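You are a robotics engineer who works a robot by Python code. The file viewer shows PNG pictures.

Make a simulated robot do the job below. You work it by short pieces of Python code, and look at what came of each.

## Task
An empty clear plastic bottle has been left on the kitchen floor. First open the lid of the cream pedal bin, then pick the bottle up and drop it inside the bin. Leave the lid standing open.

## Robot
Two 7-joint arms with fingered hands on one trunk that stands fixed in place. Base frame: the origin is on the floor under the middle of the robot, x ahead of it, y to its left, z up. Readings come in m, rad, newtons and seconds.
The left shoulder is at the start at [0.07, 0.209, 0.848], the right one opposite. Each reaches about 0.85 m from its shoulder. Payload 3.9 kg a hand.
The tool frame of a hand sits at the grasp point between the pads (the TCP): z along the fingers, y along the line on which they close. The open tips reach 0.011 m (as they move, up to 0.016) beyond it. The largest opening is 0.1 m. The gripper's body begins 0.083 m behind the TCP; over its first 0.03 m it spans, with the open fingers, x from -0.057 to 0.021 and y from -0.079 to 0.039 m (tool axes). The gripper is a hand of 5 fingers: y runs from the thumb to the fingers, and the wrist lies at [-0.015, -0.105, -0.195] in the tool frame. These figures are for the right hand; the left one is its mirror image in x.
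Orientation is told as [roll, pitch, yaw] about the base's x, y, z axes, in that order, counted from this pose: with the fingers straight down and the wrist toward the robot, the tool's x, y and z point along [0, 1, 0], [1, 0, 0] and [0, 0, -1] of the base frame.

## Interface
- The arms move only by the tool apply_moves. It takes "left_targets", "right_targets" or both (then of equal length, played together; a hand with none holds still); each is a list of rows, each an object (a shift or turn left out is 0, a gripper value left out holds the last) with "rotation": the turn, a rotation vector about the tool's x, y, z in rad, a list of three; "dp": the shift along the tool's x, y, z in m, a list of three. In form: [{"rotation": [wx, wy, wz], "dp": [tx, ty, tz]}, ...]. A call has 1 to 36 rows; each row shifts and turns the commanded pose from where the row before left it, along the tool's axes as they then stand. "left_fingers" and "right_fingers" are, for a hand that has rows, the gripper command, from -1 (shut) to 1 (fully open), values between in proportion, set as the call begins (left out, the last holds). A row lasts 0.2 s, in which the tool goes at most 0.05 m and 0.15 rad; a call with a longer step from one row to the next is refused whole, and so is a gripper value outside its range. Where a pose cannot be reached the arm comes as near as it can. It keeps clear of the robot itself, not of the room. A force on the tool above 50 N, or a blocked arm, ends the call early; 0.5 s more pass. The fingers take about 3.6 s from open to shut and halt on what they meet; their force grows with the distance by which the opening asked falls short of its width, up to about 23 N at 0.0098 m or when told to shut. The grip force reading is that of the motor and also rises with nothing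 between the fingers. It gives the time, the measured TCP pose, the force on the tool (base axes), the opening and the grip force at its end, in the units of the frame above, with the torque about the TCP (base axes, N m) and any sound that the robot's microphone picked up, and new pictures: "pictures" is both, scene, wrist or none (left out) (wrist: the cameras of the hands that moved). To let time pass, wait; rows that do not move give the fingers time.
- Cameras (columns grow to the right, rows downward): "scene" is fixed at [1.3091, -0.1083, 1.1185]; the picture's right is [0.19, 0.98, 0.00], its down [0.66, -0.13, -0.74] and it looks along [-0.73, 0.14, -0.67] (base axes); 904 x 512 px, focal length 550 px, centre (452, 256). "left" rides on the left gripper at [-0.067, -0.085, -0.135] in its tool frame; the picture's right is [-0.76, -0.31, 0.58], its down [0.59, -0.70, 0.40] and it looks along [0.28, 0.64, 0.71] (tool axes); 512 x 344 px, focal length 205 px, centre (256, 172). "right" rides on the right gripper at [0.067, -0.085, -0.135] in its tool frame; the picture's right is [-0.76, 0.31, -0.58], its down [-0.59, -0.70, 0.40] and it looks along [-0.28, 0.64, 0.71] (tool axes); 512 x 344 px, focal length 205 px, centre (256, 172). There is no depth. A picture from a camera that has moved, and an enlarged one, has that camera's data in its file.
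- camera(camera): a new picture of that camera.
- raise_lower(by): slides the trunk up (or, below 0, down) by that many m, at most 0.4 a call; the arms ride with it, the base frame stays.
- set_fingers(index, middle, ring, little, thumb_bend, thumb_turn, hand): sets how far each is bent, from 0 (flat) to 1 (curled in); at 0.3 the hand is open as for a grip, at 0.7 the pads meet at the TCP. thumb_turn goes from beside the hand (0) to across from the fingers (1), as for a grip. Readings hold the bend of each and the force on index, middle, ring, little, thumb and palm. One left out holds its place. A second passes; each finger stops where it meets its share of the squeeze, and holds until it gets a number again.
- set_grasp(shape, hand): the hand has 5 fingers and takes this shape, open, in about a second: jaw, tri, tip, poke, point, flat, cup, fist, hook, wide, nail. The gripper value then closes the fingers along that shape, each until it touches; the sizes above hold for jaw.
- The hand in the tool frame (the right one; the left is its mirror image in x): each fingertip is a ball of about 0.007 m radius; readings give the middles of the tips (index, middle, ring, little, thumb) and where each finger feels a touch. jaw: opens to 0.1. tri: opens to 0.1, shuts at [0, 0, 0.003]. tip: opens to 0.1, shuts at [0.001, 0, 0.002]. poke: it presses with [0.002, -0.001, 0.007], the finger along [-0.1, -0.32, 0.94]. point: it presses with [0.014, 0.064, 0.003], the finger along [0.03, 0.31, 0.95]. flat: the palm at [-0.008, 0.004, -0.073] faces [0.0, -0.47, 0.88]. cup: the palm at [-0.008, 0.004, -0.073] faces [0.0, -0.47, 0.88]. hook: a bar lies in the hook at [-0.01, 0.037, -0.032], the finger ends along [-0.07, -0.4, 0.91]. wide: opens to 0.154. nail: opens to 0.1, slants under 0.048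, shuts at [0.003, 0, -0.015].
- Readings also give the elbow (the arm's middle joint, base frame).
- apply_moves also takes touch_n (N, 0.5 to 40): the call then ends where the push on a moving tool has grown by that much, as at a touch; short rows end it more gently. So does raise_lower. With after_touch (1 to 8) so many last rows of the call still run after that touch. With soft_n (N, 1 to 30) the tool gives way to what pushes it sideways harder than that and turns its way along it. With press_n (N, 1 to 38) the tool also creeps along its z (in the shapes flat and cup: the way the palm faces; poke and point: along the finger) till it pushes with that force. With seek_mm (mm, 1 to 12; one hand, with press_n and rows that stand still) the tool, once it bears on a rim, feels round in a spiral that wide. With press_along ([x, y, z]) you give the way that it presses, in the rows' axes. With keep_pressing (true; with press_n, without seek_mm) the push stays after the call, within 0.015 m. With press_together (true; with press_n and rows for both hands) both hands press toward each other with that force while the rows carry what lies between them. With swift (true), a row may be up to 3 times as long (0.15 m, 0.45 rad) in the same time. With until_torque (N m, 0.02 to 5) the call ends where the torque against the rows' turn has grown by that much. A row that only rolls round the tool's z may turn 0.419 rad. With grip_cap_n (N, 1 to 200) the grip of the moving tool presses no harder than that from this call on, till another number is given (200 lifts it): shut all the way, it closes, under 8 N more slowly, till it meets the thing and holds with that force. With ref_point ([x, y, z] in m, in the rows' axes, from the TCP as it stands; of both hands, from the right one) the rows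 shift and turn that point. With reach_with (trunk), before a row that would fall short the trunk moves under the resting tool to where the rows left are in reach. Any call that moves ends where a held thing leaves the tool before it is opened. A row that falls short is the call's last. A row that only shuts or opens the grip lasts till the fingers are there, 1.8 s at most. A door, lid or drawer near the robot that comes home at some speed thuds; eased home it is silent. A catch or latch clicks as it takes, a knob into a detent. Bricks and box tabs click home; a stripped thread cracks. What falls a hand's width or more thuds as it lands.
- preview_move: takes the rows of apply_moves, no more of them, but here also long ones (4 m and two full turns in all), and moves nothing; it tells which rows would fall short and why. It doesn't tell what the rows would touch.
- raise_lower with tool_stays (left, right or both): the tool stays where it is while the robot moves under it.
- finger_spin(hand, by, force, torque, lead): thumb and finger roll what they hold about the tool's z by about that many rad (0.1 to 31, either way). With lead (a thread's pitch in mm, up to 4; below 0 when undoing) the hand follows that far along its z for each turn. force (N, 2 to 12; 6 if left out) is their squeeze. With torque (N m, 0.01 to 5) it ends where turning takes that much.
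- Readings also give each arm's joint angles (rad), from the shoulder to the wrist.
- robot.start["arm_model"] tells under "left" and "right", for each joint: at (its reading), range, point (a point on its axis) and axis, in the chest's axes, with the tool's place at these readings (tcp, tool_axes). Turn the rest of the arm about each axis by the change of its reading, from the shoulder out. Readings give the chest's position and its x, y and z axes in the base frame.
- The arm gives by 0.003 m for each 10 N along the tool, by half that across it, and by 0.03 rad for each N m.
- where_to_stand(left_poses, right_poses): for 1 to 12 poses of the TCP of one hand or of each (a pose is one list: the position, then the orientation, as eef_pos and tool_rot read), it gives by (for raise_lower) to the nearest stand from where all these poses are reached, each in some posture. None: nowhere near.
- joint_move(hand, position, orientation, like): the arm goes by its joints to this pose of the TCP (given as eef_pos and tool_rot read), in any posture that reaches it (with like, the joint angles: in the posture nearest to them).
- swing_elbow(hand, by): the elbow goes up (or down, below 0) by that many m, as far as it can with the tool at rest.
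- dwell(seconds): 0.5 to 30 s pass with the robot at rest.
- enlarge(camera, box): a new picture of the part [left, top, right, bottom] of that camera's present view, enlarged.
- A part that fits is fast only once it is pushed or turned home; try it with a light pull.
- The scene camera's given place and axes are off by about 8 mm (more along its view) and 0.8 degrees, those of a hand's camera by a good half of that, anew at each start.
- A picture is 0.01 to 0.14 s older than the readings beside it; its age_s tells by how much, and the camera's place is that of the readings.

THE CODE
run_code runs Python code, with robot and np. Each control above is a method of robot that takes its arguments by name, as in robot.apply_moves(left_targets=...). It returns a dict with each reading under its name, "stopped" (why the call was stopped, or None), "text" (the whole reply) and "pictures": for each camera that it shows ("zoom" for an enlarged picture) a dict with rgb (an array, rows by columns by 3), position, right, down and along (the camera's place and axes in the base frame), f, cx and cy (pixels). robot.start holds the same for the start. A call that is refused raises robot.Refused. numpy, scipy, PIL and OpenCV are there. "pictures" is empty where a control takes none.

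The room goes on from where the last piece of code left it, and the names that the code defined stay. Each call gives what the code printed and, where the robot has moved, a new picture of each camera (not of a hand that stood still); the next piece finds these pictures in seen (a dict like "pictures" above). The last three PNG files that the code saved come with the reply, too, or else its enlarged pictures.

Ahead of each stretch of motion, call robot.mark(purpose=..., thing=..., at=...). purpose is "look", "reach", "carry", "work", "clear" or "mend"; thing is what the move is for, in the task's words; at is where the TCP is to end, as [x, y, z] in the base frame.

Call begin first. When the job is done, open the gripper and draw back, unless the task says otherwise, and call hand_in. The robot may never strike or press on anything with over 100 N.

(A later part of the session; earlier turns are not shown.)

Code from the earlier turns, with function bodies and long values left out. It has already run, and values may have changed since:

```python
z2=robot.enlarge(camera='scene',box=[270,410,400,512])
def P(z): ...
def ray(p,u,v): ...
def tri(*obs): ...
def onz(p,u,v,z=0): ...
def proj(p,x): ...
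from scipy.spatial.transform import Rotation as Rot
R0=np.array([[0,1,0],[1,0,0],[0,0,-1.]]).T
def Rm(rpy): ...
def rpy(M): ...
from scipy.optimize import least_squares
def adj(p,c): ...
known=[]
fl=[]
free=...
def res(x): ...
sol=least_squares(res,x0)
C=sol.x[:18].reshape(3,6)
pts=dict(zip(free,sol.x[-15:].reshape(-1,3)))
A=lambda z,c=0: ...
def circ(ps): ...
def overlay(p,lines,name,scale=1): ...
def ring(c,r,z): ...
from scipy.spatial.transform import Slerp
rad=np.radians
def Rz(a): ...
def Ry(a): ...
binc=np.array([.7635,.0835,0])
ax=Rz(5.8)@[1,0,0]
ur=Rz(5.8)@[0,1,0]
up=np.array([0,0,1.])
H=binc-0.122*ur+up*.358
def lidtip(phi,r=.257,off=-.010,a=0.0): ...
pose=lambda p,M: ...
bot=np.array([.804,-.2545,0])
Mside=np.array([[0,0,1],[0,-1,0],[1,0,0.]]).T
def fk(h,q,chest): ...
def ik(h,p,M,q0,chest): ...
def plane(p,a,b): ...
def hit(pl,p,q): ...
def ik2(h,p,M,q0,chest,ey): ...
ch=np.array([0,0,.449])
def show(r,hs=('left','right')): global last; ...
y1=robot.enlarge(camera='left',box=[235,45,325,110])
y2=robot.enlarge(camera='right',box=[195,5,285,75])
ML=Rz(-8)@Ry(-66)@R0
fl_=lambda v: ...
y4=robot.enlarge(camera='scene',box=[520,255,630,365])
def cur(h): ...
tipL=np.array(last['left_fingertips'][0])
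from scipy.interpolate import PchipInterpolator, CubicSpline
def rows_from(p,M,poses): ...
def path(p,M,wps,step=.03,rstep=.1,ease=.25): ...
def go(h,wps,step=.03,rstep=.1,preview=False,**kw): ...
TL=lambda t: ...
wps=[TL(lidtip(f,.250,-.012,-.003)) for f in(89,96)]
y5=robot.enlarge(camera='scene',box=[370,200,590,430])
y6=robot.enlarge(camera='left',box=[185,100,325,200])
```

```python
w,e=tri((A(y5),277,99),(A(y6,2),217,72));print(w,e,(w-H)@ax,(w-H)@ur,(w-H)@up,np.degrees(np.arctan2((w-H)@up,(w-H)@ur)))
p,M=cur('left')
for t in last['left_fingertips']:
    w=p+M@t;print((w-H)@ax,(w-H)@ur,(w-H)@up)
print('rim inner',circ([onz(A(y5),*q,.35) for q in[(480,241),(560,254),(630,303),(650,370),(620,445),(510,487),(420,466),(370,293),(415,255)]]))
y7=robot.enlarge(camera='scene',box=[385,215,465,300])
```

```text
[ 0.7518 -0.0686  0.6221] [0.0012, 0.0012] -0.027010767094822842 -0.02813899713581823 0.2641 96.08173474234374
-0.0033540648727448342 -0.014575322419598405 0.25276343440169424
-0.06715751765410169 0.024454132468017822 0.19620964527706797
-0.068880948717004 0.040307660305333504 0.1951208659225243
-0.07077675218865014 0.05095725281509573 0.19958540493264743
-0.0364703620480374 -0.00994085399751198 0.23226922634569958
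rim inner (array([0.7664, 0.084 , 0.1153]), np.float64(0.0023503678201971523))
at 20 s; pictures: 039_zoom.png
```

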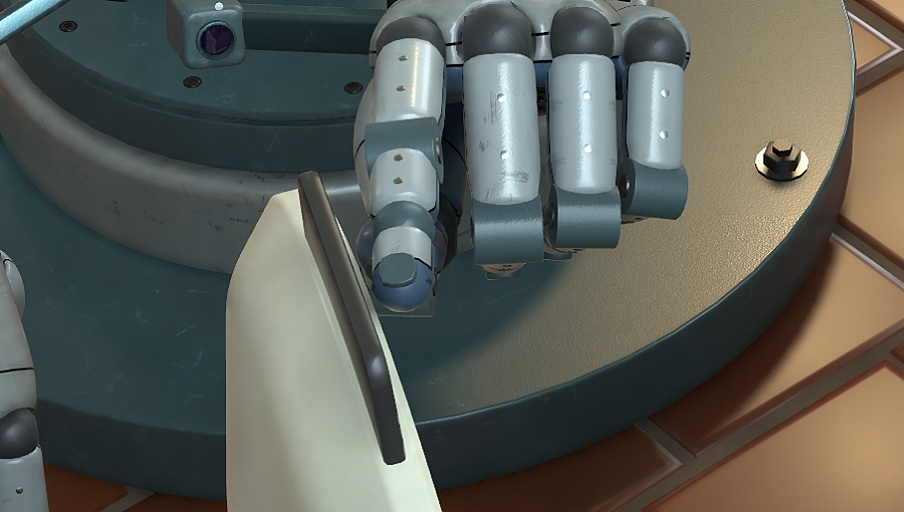

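```python
wps=[TL(lidtip(f,.249,-.012,-.003)) for f in(100,104)]
robot.mark(purpose='work',thing='lid of the cream pedal bin',at=fl_(wps[-1][0]))
r=go('left',wps,step=.003,touch_n=1.5)
y7=robot.enlarge(camera='scene',box=[365,215,445,300])
y6=robot.enlarge(camera='left',box=[185,100,325,200])
```

```text
15 rows, max 0.003 0.001
stopped stopped in row 4 (left hand): the force on the tool changed by as much as was asked; the commanded pose now lies on the row's line, as far along as the tool got t 21.6 chest [-0.0004, 0.0012, 0.448]
left {'eef_pos': [0.756, -0.0385, 0.5507], 'tool_rot': [-0.008, -1.15, -0.13], 'ft_force': [0.2, 1.3, 0.1], 'torque': [-0.05, 0.0, -0.01], 'finger_gap': 0.0, 'grasp_force': 0.1, 'shape': 'point', 'bend': [0.26, 1.0, 1.0, 1.0, 1.0, 0.87], 'finger forces': [0.0, 0.0, 0.1, 0.0, 1.7, 0.0], 'fingertips': [[-0.0141, 0.062, -0.0031], [0.0088, -0.0187, -0.045], [0.0238, -0.0219, -0.0495], [0.0337, -0.0196, -0.0553], [-0.0174, 0.0297, -0.0251]], 'touch': [None, None, None, None, [-0.0234, 0.0317, -0.0227]], 'joint angles': [2.517, -0.182, 0.393, 1.401, 0.138, 0.892, -0.66], 'elbow': [0.2546, 0.1472, 0.6574]}
left joints allow a turn about the tool's z of [0.873, -1.396]
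trunk travel left (down, up) [-0.09, 0.75]
stopped in row 4 (left hand) the force on the tool changed by as much as was asked; the commanded pose now lies on the row's line, as far along as the tool got
at 22 s; pictures: scene, 041_zoom.png, 042_zoom.png
```

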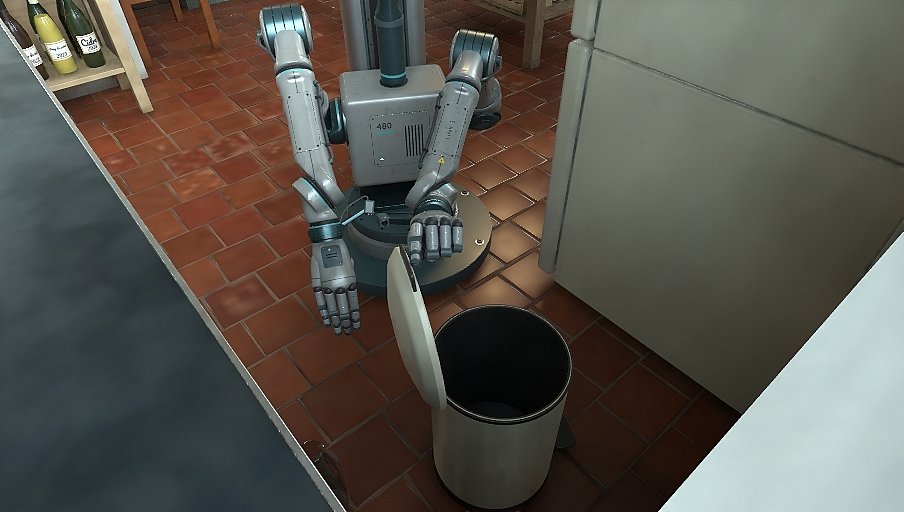

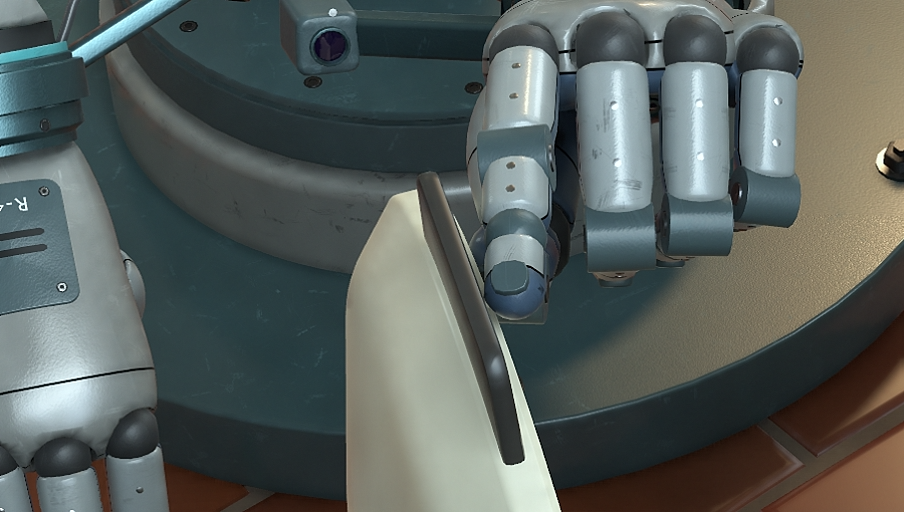

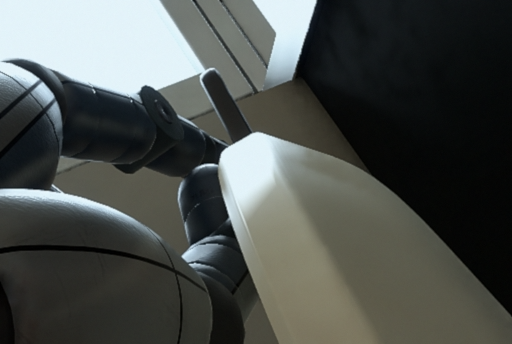

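```python
p,M=cur('left')
wps=[(p+np.array([-.012,.06,.003]),M),(np.array([.68,.28,.54]),Rz(4)@Ry(-62)@R0)]
robot.mark(purpose='clear',thing='lid of the cream pedal bin',at=fl_(wps[-1][0]))
r=go('left',wps,step=.04)
```

```text
10 rows, max 0.04 0.047
stopped stopped in row 10 (left hand): the arm was blocked (forearm on something outside); the commanded pose is now the measured one t 25.2 chest [-0.0004, 0.0011, 0.4481]
left {'eef_pos': [0.6808, 0.2703, 0.5373], 'tool_rot': [0.019, -1.083, 0.032], 'ft_force': [0.7, 0.6, 0.0], 'torque': [-0.02, 0.02, 0.02], 'finger_gap': 0.0, 'grasp_force': 0.0, 'shape': 'point', 'bend': [0.26, 1.0, 1.0, 1.0, 1.0, 0.87], 'finger forces': [0.1, 0.0, 0.0, 0.0, 0.0, 0.1], 'fingertips': [[-0.0141, 0.062, -0.0031], [0.0088, -0.0187, -0.045], [0.0238, -0.0219, -0.0495], [0.0337, -0.0196, -0.0553], [-0.0166, 0.0298, -0.0242]], 'joint angles': [2.887, 0.283, -0.033, 1.939, -0.38, 0.916, -0.405], 'elbow': [0.1674, 0.2915, 0.7071]}
left joints allow a turn about the tool's z of [2.967, -5.934]
the left forearm leant on something, up to 57 N 
trunk travel left (down, up) [-0.09, 0.75]
hardest press of base, trunk or arm so far 57 N
stops so far 1
stopped in row 10 (left hand) the arm was blocked (forearm on something outside); the commanded pose is now the measured one
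at 25 s; hardest press of base, trunk or arm so far: 57 N; pictures: scene, left
```

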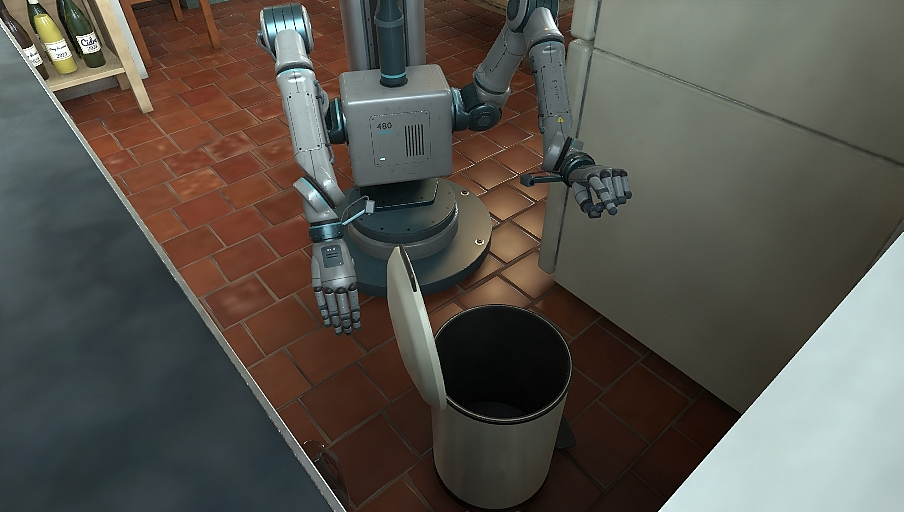

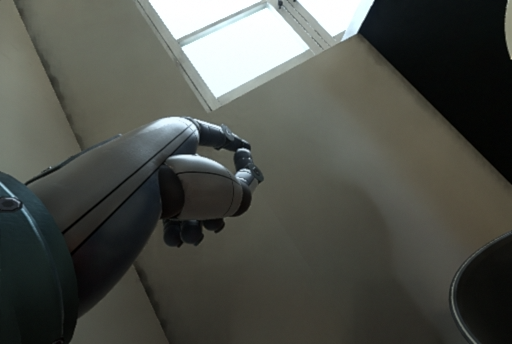

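```python
print(last['text'])
p,M=cur('left')
wps=[(p+np.array([.012,-.05,.0]),M)]
robot.mark(purpose='mend',thing='left forearm off the fridge',at=fl_(wps[-1][0]))
r=go('left',wps,step=.015)
y8=robot.enlarge(camera='scene',box=[470,0,680,150])
```

```text
time: 25.2
left_eef_pos: [0.6808, 0.2703, 0.5373]
left_tool_rot: [0.019, -1.083, 0.032]
left_ft_force: [0.7, 0.6, 0.0]
left_torque: [-0.02, 0.02, 0.02]
left_finger_gap: 0.0
left_grasp_force: 0.0
left_shape: point
left_bend: [0.26, 1.0, 1.0, 1.0, 1.0, 0.87]
left_finger forces: [0.1, 0.0, 0.0, 0.0, 0.0, 0.1]
left_fingertips: [[-0.0141, 0.062, -0.0031], [0.0088, -0.0187, -0.045], [0.0238, -0.0219, -0.0495], [0.0337, -0.0196, -0.0553], [-0.0166, 0.0298, -0.0242]]
left_joint angles: [2.887, 0.283, -0.033, 1.939, -0.38, 0.916, -0.405]
left_elbow: [0.1674, 0.2915, 0.7071]
right_eef_pos: [0.5752, -0.1652, 0.3335]
right_tool_rot: [-0.001, -0.001, 0.07]
right_ft_force: [-0.2, 0.2, -0.8]
right_torque: [0.04, 0.01, 0.01]
right_finger_gap: 0.1003
right_grasp_force: 0.1
right_shape: jaw
right_bend: [0.3, 0.3, 0.3, 0.3, 0.3, 0.98]
right_finger forces: [0.1, 0.0, 0.1, 0.0, 0.1, 0.0]
right_fingertips: [[0.0065, 0.055, 0.0], [-0.0106, 0.0572, 0.0044], [-0.0279, 0.0573, -0.0004], [-0.0433, 0.0531, -0.0202], [-0.0007, -0.0573, 0.0027]]
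right_joint angles: [2.819, 0.012, 0.066, 1.916, -0.002, -0.298, 0.122]
right_elbow: [0.1902, -0.2095, 0.7121]
left joints allow a turn about the tool's z of: [2.967, -5.934]
the left forearm leant on something, up to 57 N
trunk travel left (down, up): [-0.09, 0.75]
chest position: [-0.0004, 0.0011, 0.4481]
chest axes: [[1.0, 0.0005, 0.0], [-0.0005, 1.0, 0.0], [0.0, 0.0, 1.0]]
hardest press of base, trunk or arm so far: 57 N
stops so far: 1
stopped in row 10 (left hand): the arm was blocked (forearm on something outside); the commanded pose is now the measured one
5 rows, max 0.012 0.0
stopped None t 26.7 chest [-0.0004, 0.0011, 0.4481]
left {'eef_pos': [0.6931, 0.2207, 0.5394], 'tool_rot': [0.02, -1.083, 0.032], 'ft_force': [-0.4, 0.5, 0.9], 'torque': [0.02, 0.03, -0.03], 'finger_gap': 0.0, 'grasp_force': 0.1, 'shape': 'point', 'bend': [0.26, 1.0, 1.0, 1.0, 1.0, 0.87], 'finger forces': [0.0, 0.0, 0.0, 0.0, 0.1, 0.1], 'fingertips': [[-0.0141, 0.062, -0.0031], [0.0088, -0.0187, -0.045], [0.0238, -0.0219, -0.0495], [0.0337, -0.0196, -0.0553], [-0.0166, 0.0298, -0.0242]], 'joint angles': [2.84, 0.159, 0.047, 1.909, -0.218, 0.937, -0.449], 'elbow': [0.1823, 0.2557, 0.7111]}
left joints allow a turn about the tool's z of [2.967, -5.76]
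trunk travel left (down, up) [-0.09, 0.75]
hardest press of base, trunk or arm so far 57 N
stops so far 1
at 27 s; hardest press of base, trunk or arm so far: 57 N; pictures: scene, left, 047_zoom.png
```

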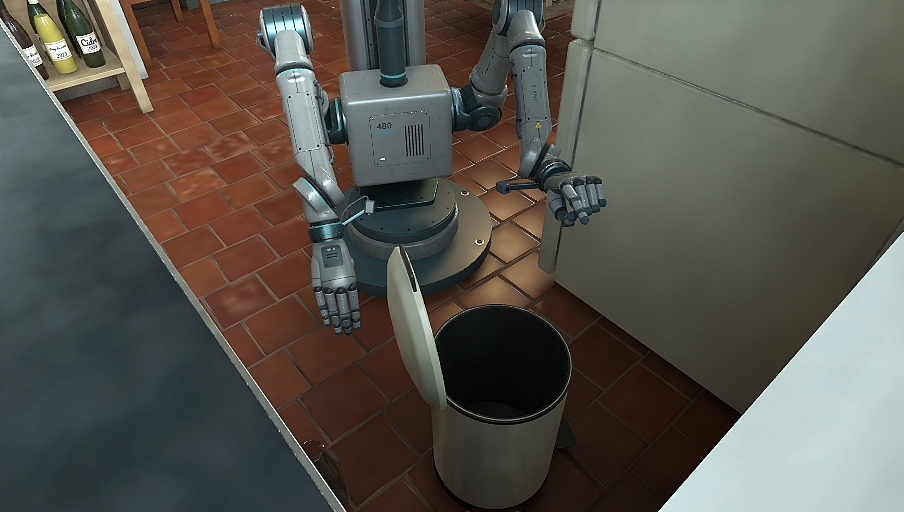

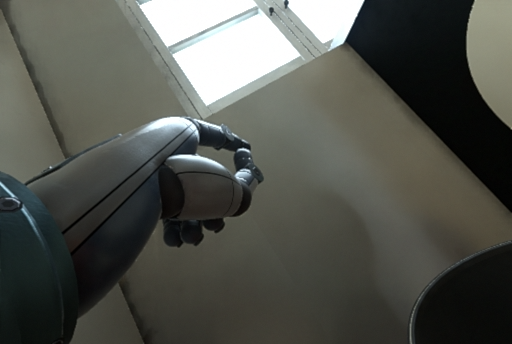

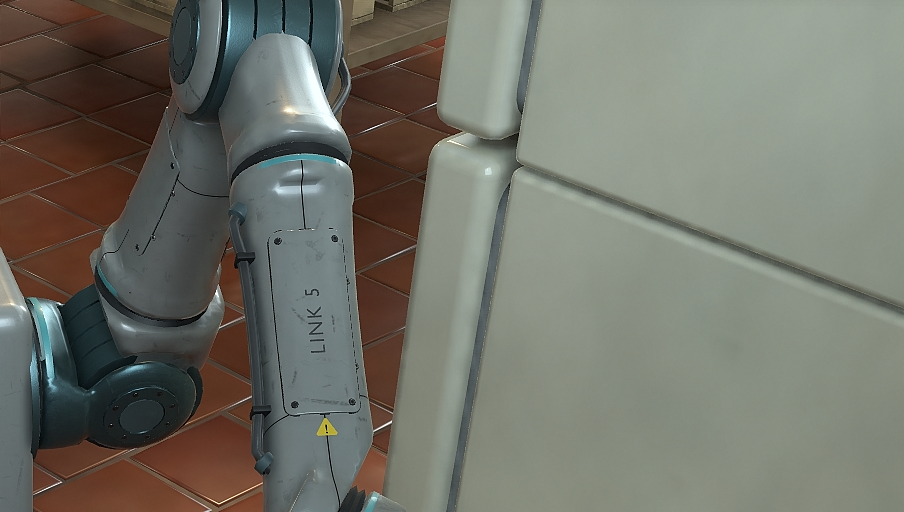

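```python
rc=adj(robot.camera(camera='right')['pictures']['right'],C[1])
pC=np.array([.572,-.504,0]);nC=np.array([-.485,.875,0])
print('counter offsets',[round(float((onz(rc,*q)-pC)@nC),4) for q in[(264,100),(266,140),(273,230),(281,340)]])
print('bottle base',onz(rc,241,203))
MR=Rz(20)@Ry(24)@Mside;fh=Rz(20)@[1,0,0]
g=bot+up*.14+fh*.005
preR=g-.115*fh+.035*up
q0=np.array(last['right_joint angles'])
q1,e=ik2('right',preR,MR,np.array([1.92,.41,.27,1.5,-.07,.99,.54]),ch,-.27);print(preR,q1,e)
tips=np.array(last['right_fingertips'])
for s in np.linspace(0,1,9):
    a,B,ps=fk('right',q0+(q1-q0)*s,ch);T=a+tips@B.T
    print(a.round(3),'bottle',np.linalg.norm((T-bot)[:,:2],axis=1).min().round(3),'bin',np.linalg.norm((T-binc)[:,:2],axis=1).min().round(3),'counter',((T-pC)@nC).min().round(3),((ps[3:]-pC)@nC).round(2),ps[3].round(2))
```

```text
counter offsets [-0.0088, -0.0024, -0.0019, 0.0002]
bottle base [ 0.7996 -0.2556  0.    ]
[ 0.7006 -0.2921  0.175 ] [ 2.0079  0.22    0.0482  1.6322 -0.0349  1.0588  0.7896] 1.4662394312026095e-05
[ 0.576 -0.165  0.333] bottle 0.179 bin 0.273 counter 0.233 [0.44 0.4  0.33 0.31] [ 0.19 -0.21  0.71]
[ 0.607 -0.159  0.314] bottle 0.156 bin 0.26 counter 0.219 [0.42 0.38 0.31 0.3 ] [ 0.22 -0.22  0.7 ]
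[ 0.635 -0.159  0.296] bottle 0.132 bin 0.259 counter 0.202 [0.4  0.36 0.3  0.29] [ 0.24 -0.23  0.68]
[ 0.66  -0.165  0.277] bottle 0.109 bin 0.269 counter 0.183 [0.39 0.35 0.29 0.27] [ 0.26 -0.23  0.66]
[ 0.681 -0.179  0.258] bottle 0.087 bin 0.265 counter 0.162 [0.37 0.33 0.28 0.26] [ 0.28 -0.24  0.64]
[ 0.696 -0.199  0.238] bottle 0.068 bin 0.267 counter 0.14 [0.36 0.32 0.27 0.25] [ 0.3  -0.25  0.62]
[ 0.705 -0.226  0.217] bottle 0.063 bin 0.279 counter 0.118 [0.34 0.31 0.27 0.24] [ 0.32 -0.26  0.59]
[ 0.707 -0.257  0.196] bottle 0.083 bin 0.301 counter 0.092 [0.33 0.3  0.26 0.23] [ 0.33 -0.26  0.57]
[ 0.701 -0.292  0.175] bottle 0.121 bin 0.331 counter 0.067 [0.32 0.29 0.26 0.22] [ 0.34 -0.27  0.54]
at 27 s; hardest press of base, trunk or arm so far: 57 N; pictures: none, as the robot has not moved
```

```python
p,M=cur('right');sl=Slerp([0,1],Rot.from_matrix([M,MR]))
wpsR=[(np.array([.625,-.262,.245]),sl(.6).as_matrix()),(preR,MR)]
q=q0.copy()
for a,B in path(p,M,wpsR,.035,.11):
    q,e=ik('right',a,B,q,ch);ps=fk('right',q,ch)[2];T=a+tips@B.T
    print(a.round(3),np.linalg.norm((T-bot)[:,:2],axis=1).min().round(3),((T-pC)@nC).min().round(3),((ps[3:]-pC)@nC).round(2),ps[3].round(2),q.round(2))
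go('right',wpsR,.035,.11,preview=True)
```

```text
[ 0.576 -0.17   0.33 ] 0.179 0.227 [0.44 0.39 0.32 0.31] [ 0.19 -0.21  0.71] [ 2.82  0.03  0.05  1.94 -0.   -0.26  0.12]
[ 0.577 -0.177  0.326] 0.177 0.22 [0.43 0.39 0.32 0.3 ] [ 0.19 -0.22  0.71] [ 2.82  0.05  0.04  1.96 -0.01 -0.2   0.12]
[ 0.578 -0.186  0.32 ] 0.174 0.21 [0.42 0.38 0.31 0.29] [ 0.19 -0.23  0.71] [ 2.81  0.07  0.02  1.99 -0.01 -0.12  0.11]
[ 0.581 -0.196  0.313] 0.17 0.198 [0.41 0.37 0.3  0.28] [ 0.19 -0.24  0.71] [ 2.8   0.11  0.    2.01 -0.01 -0.03  0.11]
[ 0.585 -0.207  0.304] 0.166 0.184 [0.4  0.35 0.29 0.27] [ 0.2  -0.25  0.7 ] [ 2.78  0.16 -0.02  2.04 -0.02  0.07  0.1 ]
[ 0.591 -0.218  0.295] 0.161 0.171 [0.38 0.34 0.28 0.26] [ 0.21 -0.27  0.7 ] [ 2.75  0.21 -0.03  2.05 -0.03  0.18  0.1 ]
[ 0.596 -0.229  0.285] 0.156 0.159 [0.36 0.32 0.28 0.26] [ 0.21 -0.29  0.69] [ 2.71  0.27 -0.04  2.06 -0.05  0.29  0.1 ]
[ 0.603 -0.238  0.276] 0.15 0.147 [0.35 0.31 0.27 0.25] [ 0.22 -0.3   0.68] [ 2.67  0.33 -0.04  2.06 -0.07  0.39  0.11]
[ 0.61  -0.247  0.266] 0.146 0.137 [0.33 0.3  0.27 0.24] [ 0.23 -0.32  0.67] [ 2.62  0.38 -0.03  2.06 -0.1   0.5   0.12]
[ 0.617 -0.255  0.256] 0.143 0.128 [0.32 0.28 0.26 0.24] [ 0.24 -0.33  0.65] [ 2.56  0.43 -0.01  2.04 -0.12  0.6   0.14]
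[ 0.624 -0.262  0.246] 0.141 0.119 [0.3  0.27 0.26 0.23] [ 0.25 -0.34  0.64] [ 2.5   0.47  0.01  2.02 -0.15  0.7   0.17]
[ 0.633 -0.268  0.235] 0.139 0.112 [0.29 0.26 0.26 0.23] [ 0.26 -0.35  0.62] [ 2.43  0.5   0.04  2.   -0.17  0.79  0.2 ]
[ 0.643 -0.274  0.225] 0.136 0.105 [0.28 0.26 0.26 0.23] [ 0.27 -0.35  0.6 ] [ 2.35  0.53  0.08  1.95 -0.19  0.88  0.25]
[ 0.655 -0.279  0.214] 0.133 0.096 [0.27 0.25 0.26 0.22] [ 0.28 -0.35  0.59] [ 2.26  0.54  0.13  1.9  -0.2   0.95  0.29]
[ 0.667 -0.284  0.203] 0.13 0.087 [0.27 0.25 0.26 0.22] [ 0.29 -0.35  0.57] [ 2.18  0.54  0.17  1.83 -0.19  1.01  0.34]
[ 0.678 -0.287  0.193] 0.127 0.08 [0.27 0.25 0.26 0.22] [ 0.3  -0.35  0.55] [ 2.1   0.53  0.22  1.77 -0.18  1.06  0.38]
[ 0.688 -0.289  0.186] 0.124 0.074 [0.27 0.25 0.26 0.22] [ 0.31 -0.35  0.54] [ 2.04  0.52  0.25  1.72 -0.17  1.09  0.42]
[ 0.695 -0.291  0.179] 0.122 0.07 [0.27 0.25 0.26 0.22] [ 0.31 -0.34  0.53] [ 1.99  0.51  0.28  1.67 -0.16  1.11  0.45]
[ 0.701 -0.292  0.175] 0.121 0.067 [0.27 0.25 0.26 0.22] [ 0.32 -0.34  0.52] [ 1.95  0.5   0.3   1.63 -0.15  1.12  0.47]
19 rows, max 0.017 0.107
every row is in reach
right fingertips at the last pose, as now bent (base frame): [[0.722, -0.343, 0.179], [0.72, -0.346, 0.162], [0.71, -0.349, 0.148], [0.685, -0.354, 0.143], [0.684, -0.236, 0.172]]
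at 27 s; hardest press of base, trunk or arm so far: 57 N; pictures: scene
```

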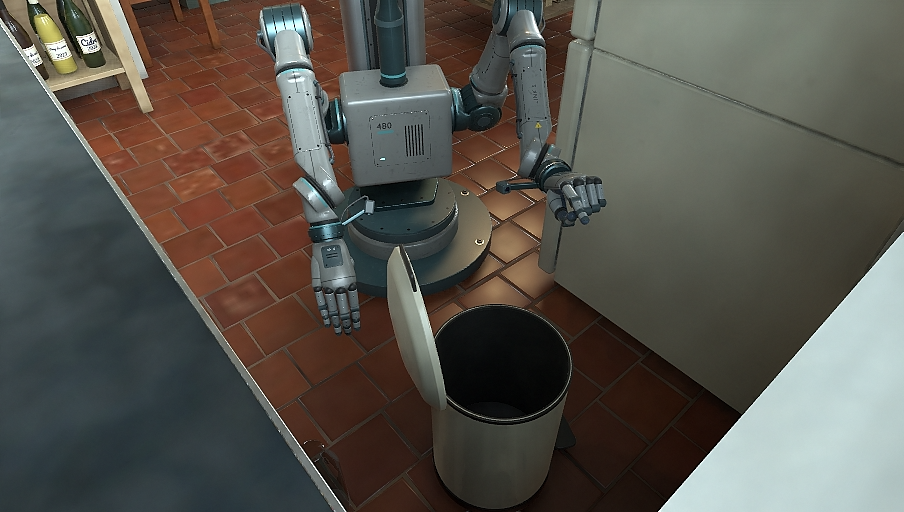

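```python
robot.mark(purpose='reach',thing='empty clear plastic bottle',at=fl_(g))
r=go('right',wpsR,.035,.11)
y9=robot.enlarge(camera='right',box=[130,40,400,330])
ls=[ring(bot,.037,0),ring(bot,.039,.17),ring(bot,.0215,.2246)]
overlay(A(y9,1),ls,'o1.png',2)
```

```text
19 rows, max 0.017 0.107
stopped None t 31.0 chest [-0.0004, 0.0011, 0.4481]
right {'eef_pos': [0.7017, -0.2911, 0.1728], 'tool_rot': [1.152, 0.0, -1.222], 'ft_force': [-0.1, 0.7, -0.4], 'torque': [0.02, 0.01, 0.03], 'finger_gap': 0.1003, 'grasp_force': 0.1, 'shape': 'jaw', 'bend': [0.3, 0.3, 0.3, 0.3, 0.3, 0.98], 'finger forces': [0.0, 0.1, 0.0, 0.1, 0.0, 0.1], 'fingertips': [[0.0065, 0.055, 0.0], [-0.0106, 0.0572, 0.0044], [-0.0279, 0.0573, -0.0004], [-0.0433, 0.0531, -0.0202], [-0.0007, -0.0573, 0.0027]], 'joint angles': [1.939, 0.527, 0.332, 1.627, -0.157, 1.122, 0.436], 'elbow': [0.3178, -0.3464, 0.5142]}
right joints allow a turn about the tool's z of [4.189, -4.712]
trunk travel left (down, up) [-0.09, 0.75]
hardest press of base, trunk or arm so far 57 N
stops so far 1
at 31 s; hardest press of base, trunk or arm so far: 57 N; pictures: scene, right, o1.png
```

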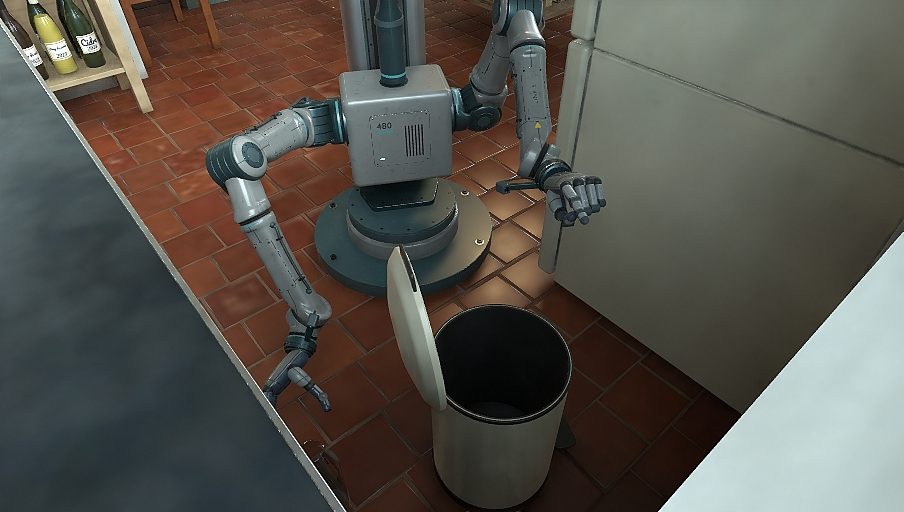

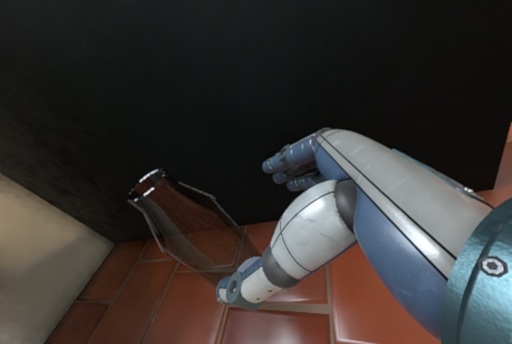

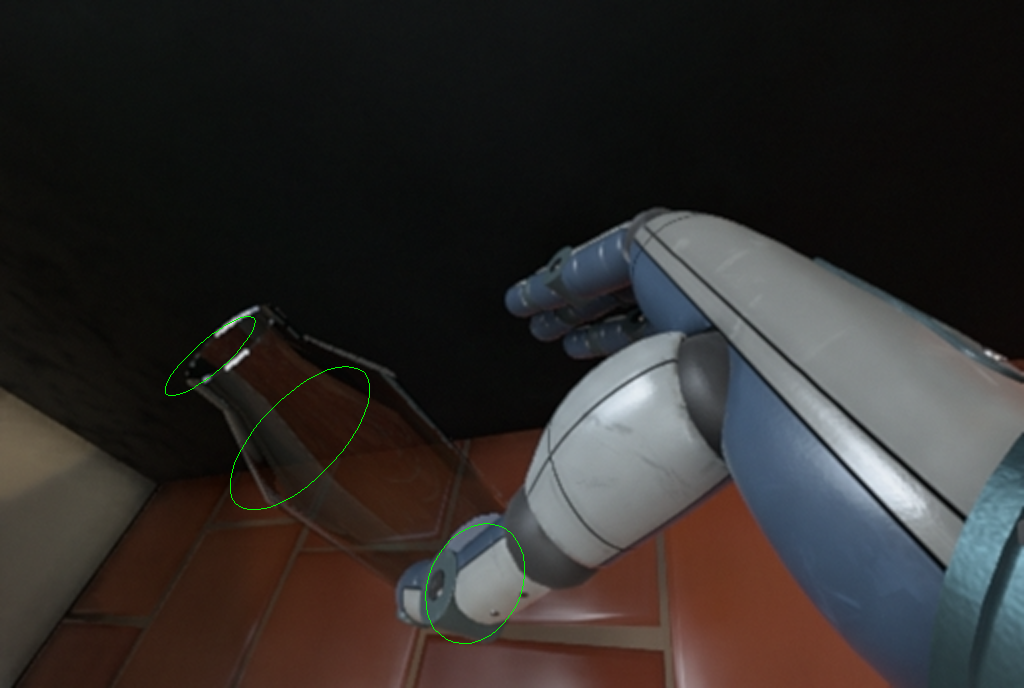

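```python
w1=robot.enlarge(camera='right',box=[115,155,255,275])
w2=robot.enlarge(camera='right',box=[250,135,335,200])
w3=robot.enlarge(camera='scene',box=[250,370,390,480])
p,M=cur('right');T=p+np.array(last['right_fingertips'])@M.T
print([proj(A(w2,1),t) for t in T[:3]],[proj(P(w2),t) for t in T[:3]],proj(A(w3),T[4]),proj(A(w3),T[0]))
print(proj(A(w1,1),pts['mouth']),proj(P(w1),pts['mouth']))
```

```text
[array([122.1398, 178.9215]), array([176.6361, 232.6708]), array([256.8892, 274.0754])] [array([116.9377, 142.7888]), array([170.9275, 197.3939]), array([250.4216, 238.8935])] [475.6496 169.7054] [208.1006 288.4859]
[120.8891  98.1698] [119.5786  76.9413]
at 31 s; hardest press of base, trunk or arm so far: 57 N; pictures: 055_zoom.png, 056_zoom.png, 057_zoom.png
```

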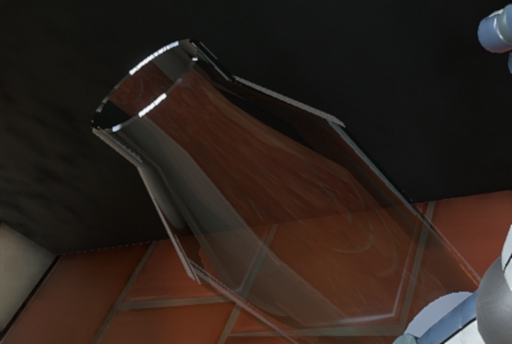

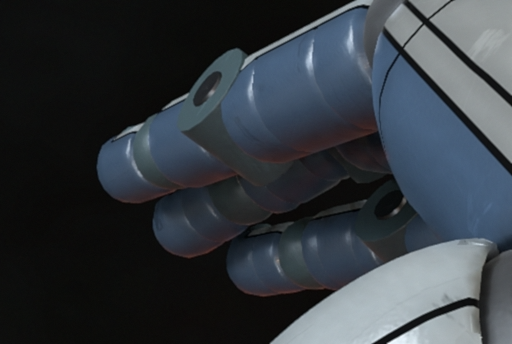

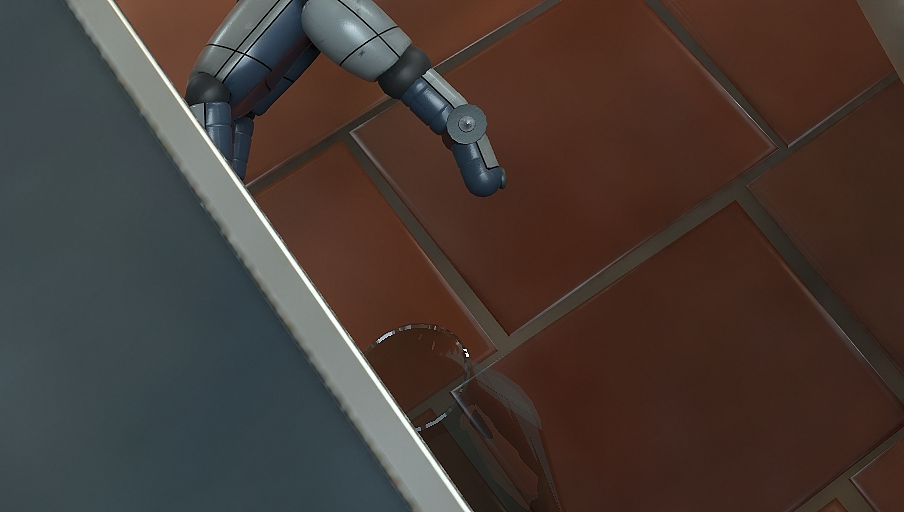

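```python
known+= [(1,P(w2),q,t) for q,t in zip([(129,170),(185,226),(259,265)],T[:3])]+[(0,P(w3),(484,178),T[4])]
known+= [(0,P(y4),(408,251),np.array([0.6675,0.2353,0.3327]))]
free['mouth'].append((1,P(w1),(146,85)))
free['tabn'].append((2,P(y1),(187,224)));free['tabf'].append((2,P(y1),(108,132)))
free['hn'].append((1,P(y2),(274,136)));free['hf'].append((1,P(y2),(355,73)))
fl[-1].append((1,P(w1),(58,256)))
sol=least_squares(res,sol.x,loss='soft_l1');C=sol.x[:18].reshape(3,6)
pts=dict(zip(free,sol.x[-15:].reshape(-1,3)));print(C,pts);print(sol.fun.round(1))
m=pts['mouth'];print(proj(A(w1,1),m))
# silhouette of the body
o,d1=ray(A(w1,1),195,280);_,d2=ray(A(w1,1),345,125)
a1,a2=np.arctan2(d1[1],d1[0]),np.arctan2(d2[1],d2[0]);D=np.linalg.norm((m-o)[:2])
print('r',D*np.sin(abs(a1-a2)/2),'centre',o[:2]+D*np.array([np.cos((a1+a2)/2),np.sin((a1+a2)/2)]),'shoulder z',o[2]+d1[2]/np.linalg.norm(d1[:2])*D*np.cos((a1-a2)/2))
```

```text
[[-0.0019  0.0051  0.0057 -0.0042  0.0032  0.0074]
 [-0.0025 -0.0039 -0.0029  0.0064  0.0002  0.0031]
 [-0.      0.0031 -0.0041 -0.003   0.0142 -0.0039]] {'tabn': array([0.7152, 0.221 , 0.3569]), 'tabf': array([0.7791, 0.2274, 0.3557]), 'hn': array([ 0.7389, -0.0427,  0.3597]), 'hf': array([ 0.8048, -0.037 ,  0.3592]), 'mouth': array([ 0.7989, -0.2585,  0.2243])}
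[-0.3  0.9  0.6 -0.3  0.3  0.6 -0.6 -1.  -0.6  0.8  0.   0.4 -0.   0.8 -0.8 -0.4  1.8 -0.5  0.4  0.2  0.9 -0.3 -0.6 -0.4  0.1  1.6  0.2 -0.3  0.3
 -0.8  0.2 -0.1 -0.8  0.3  0.   0.2 -0.   0.3 -1.1 -0.9  0.5 -0.3 -0.9 -0.1 -0.2  1.1  5.1 -0.4  0.8 -2.3 -3.1 -1.   3.4  3.  -1.4  3.6  1.2 -0.7
  2.1  0.3  0.1  0.5 -0.6 -1.3  1.   0.   0.   0.   0.   0.1 -0.7 -0.1 -0.9 -0.6 -0.2  0.2 -0.3 -0.1  0.2 -0.4  0.6 -0.2 -0.5  0.4 -0.6 -0.1  0.5
 -0.6  0.5  0.1  0.3 -0.4  0.5 -0.  -0.2  0.5 -0.6  0.1  1.5  1.2 -1.5  1.7 -1.6 -0.8  1.  -2.1 -0.4  1.3  0.  -0.7 -0.8 -0.2 -0.2  0.3 -0.2  0.1
 -0.3 -0.7  0.4 -0.1  0.  -0.2 -0.2  0.7  0.5  0.2 -0.1 -0.1  0.7 -0.4 -0.7  1.   0.5  1.2  0.6  0.1 -0.4  0.5  0.2 -0.1 -0.1  0.4 -0.3 -0.4 -2.8
 -0.5  0.8  0.  -0.2 -0.5 -0.1  0.8]
[145.8287  86.1708]
r 0.039980260666997045 centre [ 0.7988 -0.2595] shoulder z 0.16069155230615906
at 31 s; hardest press of base, trunk or arm so far: 57 N; pictures: none, as the robot has not moved
```

```python
bot=np.array([.799,-.259,0])
g=bot+up*.13+fh*.006
robot.mark(purpose='reach',thing='empty clear plastic bottle',at=fl_(g))
r=go('right',[(g-.055*fh+.015*up,MR),(g,MR)],.014,.1)
w4=robot.enlarge(camera='right',box=[130,70,400,330])
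```

```text
11 rows, max 0.013 0.0
stopped None t 33.6 chest [-0.0004, 0.0011, 0.4481]
right {'eef_pos': [0.8042, -0.2591, 0.1297], 'tool_rot': [1.152, 0.0, -1.222], 'ft_force': [-0.3, 0.5, -0.5], 'torque': [-0.04, -0.04, 0.04], 'finger_gap': 0.1003, 'grasp_force': 0.0, 'shape': 'jaw', 'bend': [0.3, 0.3, 0.3, 0.3, 0.3, 0.98], 'finger forces': [0.1, 0.0, 0.1, 0.1, 0.1, 0.0], 'fingertips': [[0.0065, 0.055, 0.0], [-0.0106, 0.0572, 0.0044], [-0.0279, 0.0573, -0.0004], [-0.0433, 0.0531, -0.0202], [-0.0007, -0.0573, 0.0027]], 'joint angles': [1.571, 0.29, 0.496, 0.951, 0.094, 0.819, 0.394], 'elbow': [0.3513, -0.2782, 0.422]}
right joints allow a turn about the tool's z of [1.571, -1.222]
trunk travel left (down, up) [-0.09, 0.75]
hardest press of base, trunk or arm so far 57 N
stops so far 1
at 34 s; hardest press of base, trunk or arm so far: 57 N; pictures: scene, right, 059_zoom.png
```

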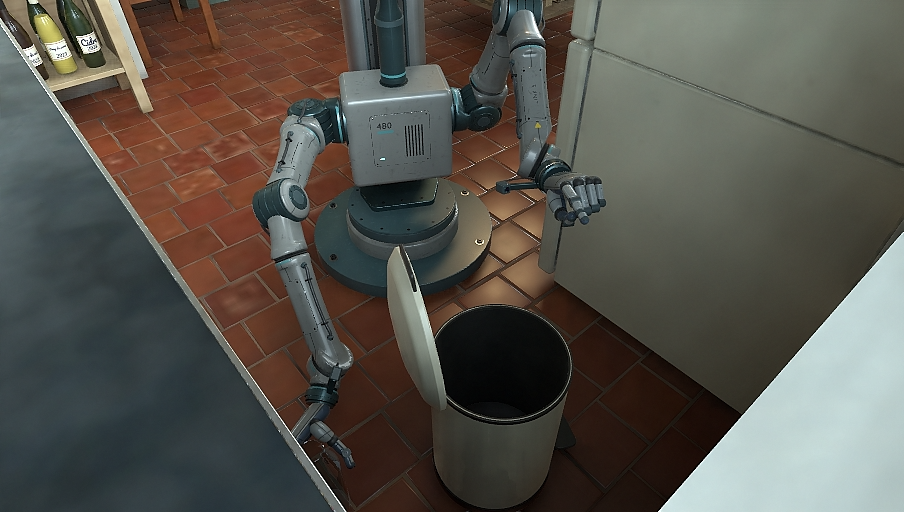

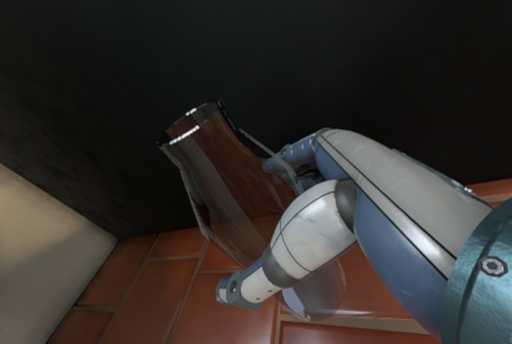

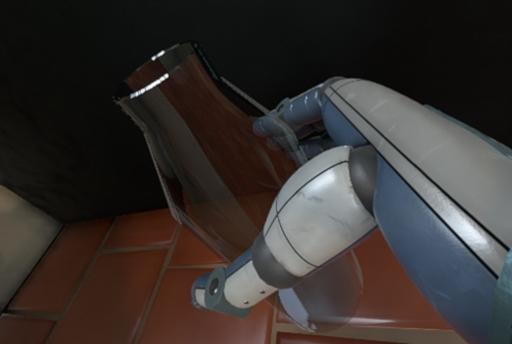

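```python
print(tri((A(w4,1),154,71),(A(z2),339,207)))
Z={'dp':[0,0,0],'rotation':[0,0,0]}
r=robot.apply_moves(right_targets=[Z],right_fingers=-1,grip_cap_n=8);show(r,['right'])
```

```text
(array([ 0.7992, -0.2569,  0.2241]), [0.0015, 0.0015])
stopped None t 35.6 chest [-0.0005, 0.0011, 0.4481]
right {'eef_pos': [0.8039, -0.2588, 0.1299], 'tool_rot': [1.152, 0.0, -1.222], 'ft_force': [-0.5, -0.2, 1.5], 'mean force': [-0.03, -0.08, 0.54], 'torque': [0.04, 0.01, -0.01], 'finger_gap': 0.0689, 'grasp_force': 8.1, 'shape': 'jaw', 'bend': [0.43, 0.45, 0.46, 0.51, 0.4, 0.98], 'finger forces': [8.4, 1.5, 0.9, 0.0, 10.5, 0.0], 'fingertips': [[0.0062, 0.0406, 0.0041], [-0.011, 0.0376, 0.0043], [-0.0272, 0.0378, 0.001], [-0.043, 0.0338, -0.0123], [0.0011, -0.0493, 0.0041]], 'touch': [[0.0085, 0.0309, -0.022], [-0.0113, 0.032, 0.0038], [-0.027, 0.0317, 0.002], None, [0.0013, -0.0439, 0.0037]], 'joint angles': [1.573, 0.29, 0.496, 0.955, 0.094, 0.819, 0.396], 'elbow': [0.3513, -0.2782, 0.422]}
right joints allow a turn about the tool's z of [1.571, -1.222]
trunk travel left (down, up) [-0.09, 0.75]
hardest press of base, trunk or arm so far 57 N
stops so far 1
at 36 s; hardest press of base, trunk or arm so far: 57 N; pictures: scene, right
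```

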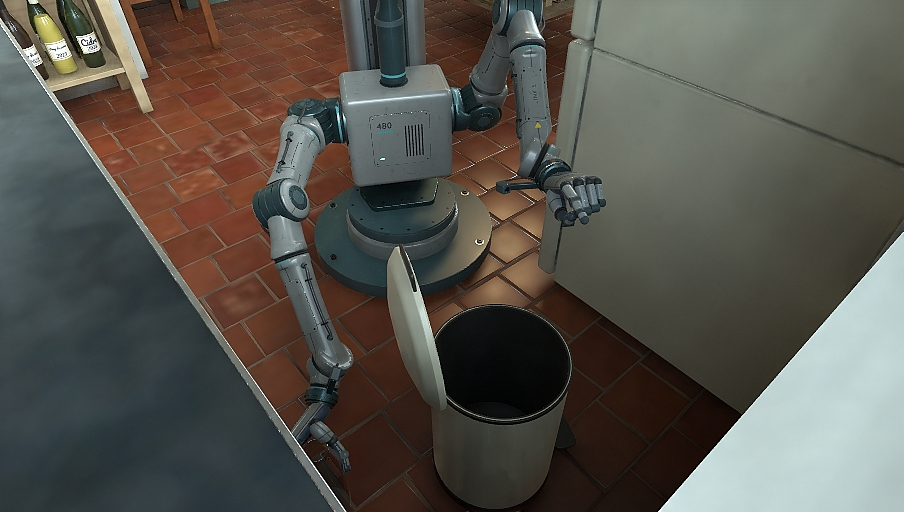

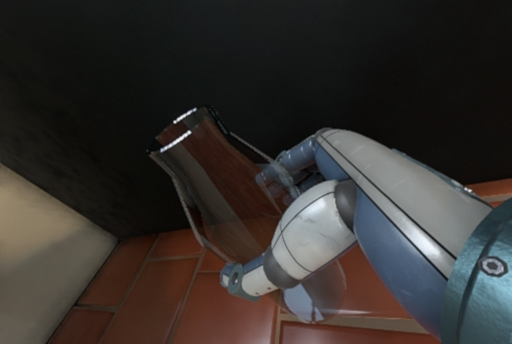

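```python
binc=np.array([.762,.0825,0]);H=binc-.122*ur+.358*up
e1=np.cos(rad(96))*ur+np.sin(rad(96))*up;en=np.cross(ax,e1);lidc=H+.122*e1
def dlid(X):
    d=X-lidc;n=d@en;rr=np.linalg.norm(d-np.outer(n,en),axis=1)
    return np.hypot(np.maximum(rr-.13,0),np.maximum(np.maximum(n-.03,-.01-n),0))
def drim(X): return np.hypot(np.abs(np.linalg.norm((X-binc)[:,:2],axis=1)-.119),np.maximum(X[:,2]-.35,0))-.005
hand=np.array([[0,.045,.004,.012],[-.027,.045,0,.012],[-.043,.04,-.012,.012],[0,.045,-.035,.014],[-.04,.04,-.045,.014],[0,.025,-.08,.02],[-.045,.02,-.085,.015],[0,-.052,.004,.012],[0,-.055,-.025,.014],[0,-.04,-.07,.02],[-.015,-.03,-.11,.042],[-.015,-.065,-.15,.04],[-.015,-.105,-.195,.045],[.067,-.085,-.135,.022]])
p,M=cur('right');bt=np.array([np.r_[M.T@(bot+np.array([-.003,.004,0])+z*up-p),rr] for z,rr in[(.01,.042),(.05,.04),(.1,.04),(.15,.04),(.21,.027)]])
def arm(h,q):
    a,B,ps=fk(h,q,ch);o=[np.r_[ps[i]+(ps[i+1]-ps[i])*s,.05] for i in(3,4) for s in(0,.33,.66)]
    hh=hand*[(1 if h=='right' else -1),1,1,1]
    return np.vstack([o,np.c_[a+hh[:,:3]@B.T,hh[:,3]]])
LA=arm('left',np.array(last['left_joint angles']))
def check(wps,step,rstep,bottle=True):
    p,M=cur('right');q=np.array(last['right_joint angles'])
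    for a,B in path(p,M,wps,step,rstep):
        q,e=ik('right',a,B,q,ch);X=arm('right',q)
        if bottle:X=np.vstack([X,np.c_[a+bt[:,:3]@B.T,bt[:,3]]])
        c,rr=X[:,:3],X[:,3]
        dl=(np.linalg.norm(c[:,None]-LA[None,:,:3],axis=2)-rr[:,None]-LA[None,:,3]).min()
        print(a.round(3),'lid %.3f rim %.3f counter %.3f left %.3f'%((dlid(c)-rr).min(),(drim(c)-rr).min(),((c-pC)@nC-rr).min(),dl),X[0,:3].round(2),q.round(2),round(e,2))
MY=lambda y,t=24:Rz(y)@Ry(t)@Mside
wc=[(p+[-.015,.002,.07],M),(np.array([.67,-.24,.40]),MY(20)),(np.array([.57,-.14,.53]),MY(25)),(np.array([.555,-.04,.56]),MY(33)),(np.array([.625,.052,.56]),MY(38)),(np.array([.768,.082,.55]),MY(42))]
check(wc,.036,.1)
go('right',wc,.036,.1,preview=True)
```

```text
[ 0.802 -0.259  0.142] lid 0.153 rim 0.156 counter 0.046 left 0.383 [ 0.35 -0.28  0.43] [1.61 0.31 0.49 1.01 0.1  0.84 0.38] 0.0
[ 0.799 -0.258  0.157] lid 0.144 rim 0.155 counter 0.048 left 0.379 [ 0.35 -0.29  0.45] [1.67 0.32 0.48 1.08 0.1  0.86 0.37] 0.0
[ 0.795 -0.258  0.176] lid 0.135 rim 0.155 counter 0.050 left 0.374 [ 0.35 -0.29  0.47] [1.74 0.34 0.47 1.15 0.11 0.88 0.35] 0.0
[ 0.79  -0.257  0.196] lid 0.126 rim 0.154 counter 0.053 left 0.369 [ 0.34 -0.3   0.49] [1.81 0.37 0.46 1.24 0.13 0.9  0.32] 0.0
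[ 0.782 -0.256  0.22 ] lid 0.117 rim 0.152 counter 0.058 left 0.360 [ 0.34 -0.31  0.51] [1.89 0.39 0.45 1.33 0.14 0.92 0.29] 0.0
[ 0.771 -0.255  0.246] lid 0.109 rim 0.151 counter 0.065 left 0.351 [ 0.33 -0.31  0.53] [1.99 0.42 0.43 1.44 0.16 0.94 0.26] 0.0
[ 0.756 -0.253  0.274] lid 0.103 rim 0.150 counter 0.073 left 0.342 [ 0.31 -0.32  0.56] [2.1  0.45 0.41 1.55 0.18 0.97 0.23] 0.0
[ 0.737 -0.251  0.305] lid 0.099 rim 0.150 counter 0.084 left 0.327 [ 0.29 -0.33  0.59] [2.22 0.48 0.39 1.67 0.21 1.   0.19] 0.0
[ 0.716 -0.249  0.334] lid 0.099 rim 0.151 counter 0.096 left 0.315 [ 0.27 -0.34  0.61] [2.35 0.5  0.37 1.78 0.25 1.02 0.15] 0.0
[ 0.696 -0.245  0.363] lid 0.104 rim 0.154 counter 0.109 left 0.305 [ 0.25 -0.34  0.63] [2.47 0.52 0.35 1.88 0.3  1.03 0.1 ] 0.0
[ 0.676 -0.242  0.391] lid 0.096 rim 0.160 counter 0.122 left 0.297 [ 0.23 -0.35  0.65] [2.58 0.54 0.33 1.97 0.36 1.04 0.05] 0.0
[ 0.658 -0.236  0.417] lid 0.087 rim 0.168 counter 0.136 left 0.291 [ 0.2  -0.35  0.66] [ 2.69  0.55  0.32  2.04  0.43  1.05 -0.  ] 0.0
[ 0.636 -0.223  0.445] lid 0.075 rim 0.164 counter 0.157 left 0.282 [ 0.18 -0.35  0.68] [ 2.8   0.55  0.33  2.11  0.51  1.06 -0.06] 0.0
[ 0.615 -0.206  0.471] lid 0.067 rim 0.158 counter 0.183 left 0.272 [ 0.16 -0.35  0.69] [ 2.9   0.55  0.36  2.17  0.61  1.07 -0.13] 0.0
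[ 0.595 -0.184  0.496] lid 0.067 rim 0.152 counter 0.211 left 0.251 [ 0.14 -0.35  0.69] [ 2.97  0.56  0.42  2.2   0.7   1.11 -0.22] 0.0
[ 0.579 -0.161  0.516] lid 0.060 rim 0.146 counter 0.240 left 0.225 [ 0.14 -0.36  0.68] [ 2.97  0.62  0.54  2.22  0.73  1.21 -0.35] 0.0
[ 0.569 -0.136  0.532] lid 0.058 rim 0.140 counter 0.266 left 0.200 [ 0.14 -0.36  0.69] [ 2.97  0.61  0.62  2.21  0.79  1.25 -0.39] 0.0
[ 0.562 -0.105  0.546] lid 0.056 rim 0.130 counter 0.295 left 0.170 [ 0.14 -0.35  0.69] [ 2.96  0.57  0.7   2.19  0.85  1.25 -0.42] 0.0
[ 0.557 -0.069  0.556] lid 0.058 rim 0.119 counter 0.307 left 0.137 [ 0.14 -0.33  0.7 ] [ 2.94  0.52  0.78  2.15  0.9   1.23 -0.43] 0.0
[ 0.555 -0.036  0.56 ] lid 0.061 rim 0.108 counter 0.317 left 0.106 [ 0.15 -0.32  0.7 ] [ 2.9   0.46  0.84  2.11  0.93  1.23 -0.42] 0.0
[ 0.567 -0.004  0.56 ] lid 0.057 rim 0.089 counter 0.329 left 0.075 [ 0.17 -0.29  0.71] [ 2.84  0.38  0.88  2.02  0.94  1.21 -0.41] 0.0
[0.592 0.027 0.56 ] lid 0.050 rim 0.066 counter 0.340 left 0.051 [ 0.19 -0.27  0.7 ] [ 2.75  0.29  0.9   1.89  0.95  1.18 -0.42] 0.0
[0.62  0.049 0.56 ] lid 0.054 rim 0.050 counter 0.347 left 0.048 [ 0.22 -0.25  0.7 ] [ 2.67  0.22  0.91  1.76  0.95  1.13 -0.44] 0.0
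[0.645 0.06  0.56 ] lid 0.047 rim 0.043 counter 0.348 left 0.054 [ 0.23 -0.24  0.69] [ 2.61  0.18  0.92  1.65  0.96  1.09 -0.47] 0.0
[0.669 0.068 0.558] lid 0.047 rim 0.043 counter 0.350 left 0.066 [ 0.25 -0.23  0.68] [ 2.54  0.14  0.92  1.54  0.97  1.04 -0.51] 0.0
[0.694 0.074 0.557] lid 0.048 rim 0.049 counter 0.351 left 0.077 [ 0.26 -0.22  0.66] [ 2.47  0.11  0.92  1.43  0.98  1.   -0.55] 0.0
[0.716 0.078 0.555] lid 0.045 rim 0.059 counter 0.353 left 0.076 [ 0.28 -0.21  0.65] [ 2.41  0.08  0.92  1.32  1.    0.96 -0.6 ] 0.0
[0.736 0.081 0.553] lid 0.045 rim 0.072 counter 0.355 left 0.075 [ 0.29 -0.2   0.64] [ 2.35  0.05  0.92  1.22  1.03  0.93 -0.65] 0.0
[0.754 0.082 0.551] lid 0.044 rim 0.084 counter 0.357 left 0.074 [ 0.3  -0.19  0.63] [ 2.3   0.02  0.93  1.12  1.05  0.9  -0.7 ] 0.0
[0.768 0.082 0.55 ] lid 0.042 rim 0.094 counter 0.352 left 0.076 [ 0.3  -0.18  0.62] [ 2.25 -0.    0.94  1.03  1.08  0.88 -0.75] 0.0
30 rows, max 0.04 0.054
every row is in reach
right fingertips at the last pose, as now bent (base frame): [[0.799, 0.058, 0.555], [0.793, 0.054, 0.539], [0.786, 0.048, 0.526], [0.769, 0.038, 0.517], [0.738, 0.122, 0.55]]
at 36 s; hardest press of base, trunk or arm so far: 57 N; pictures: scene
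```

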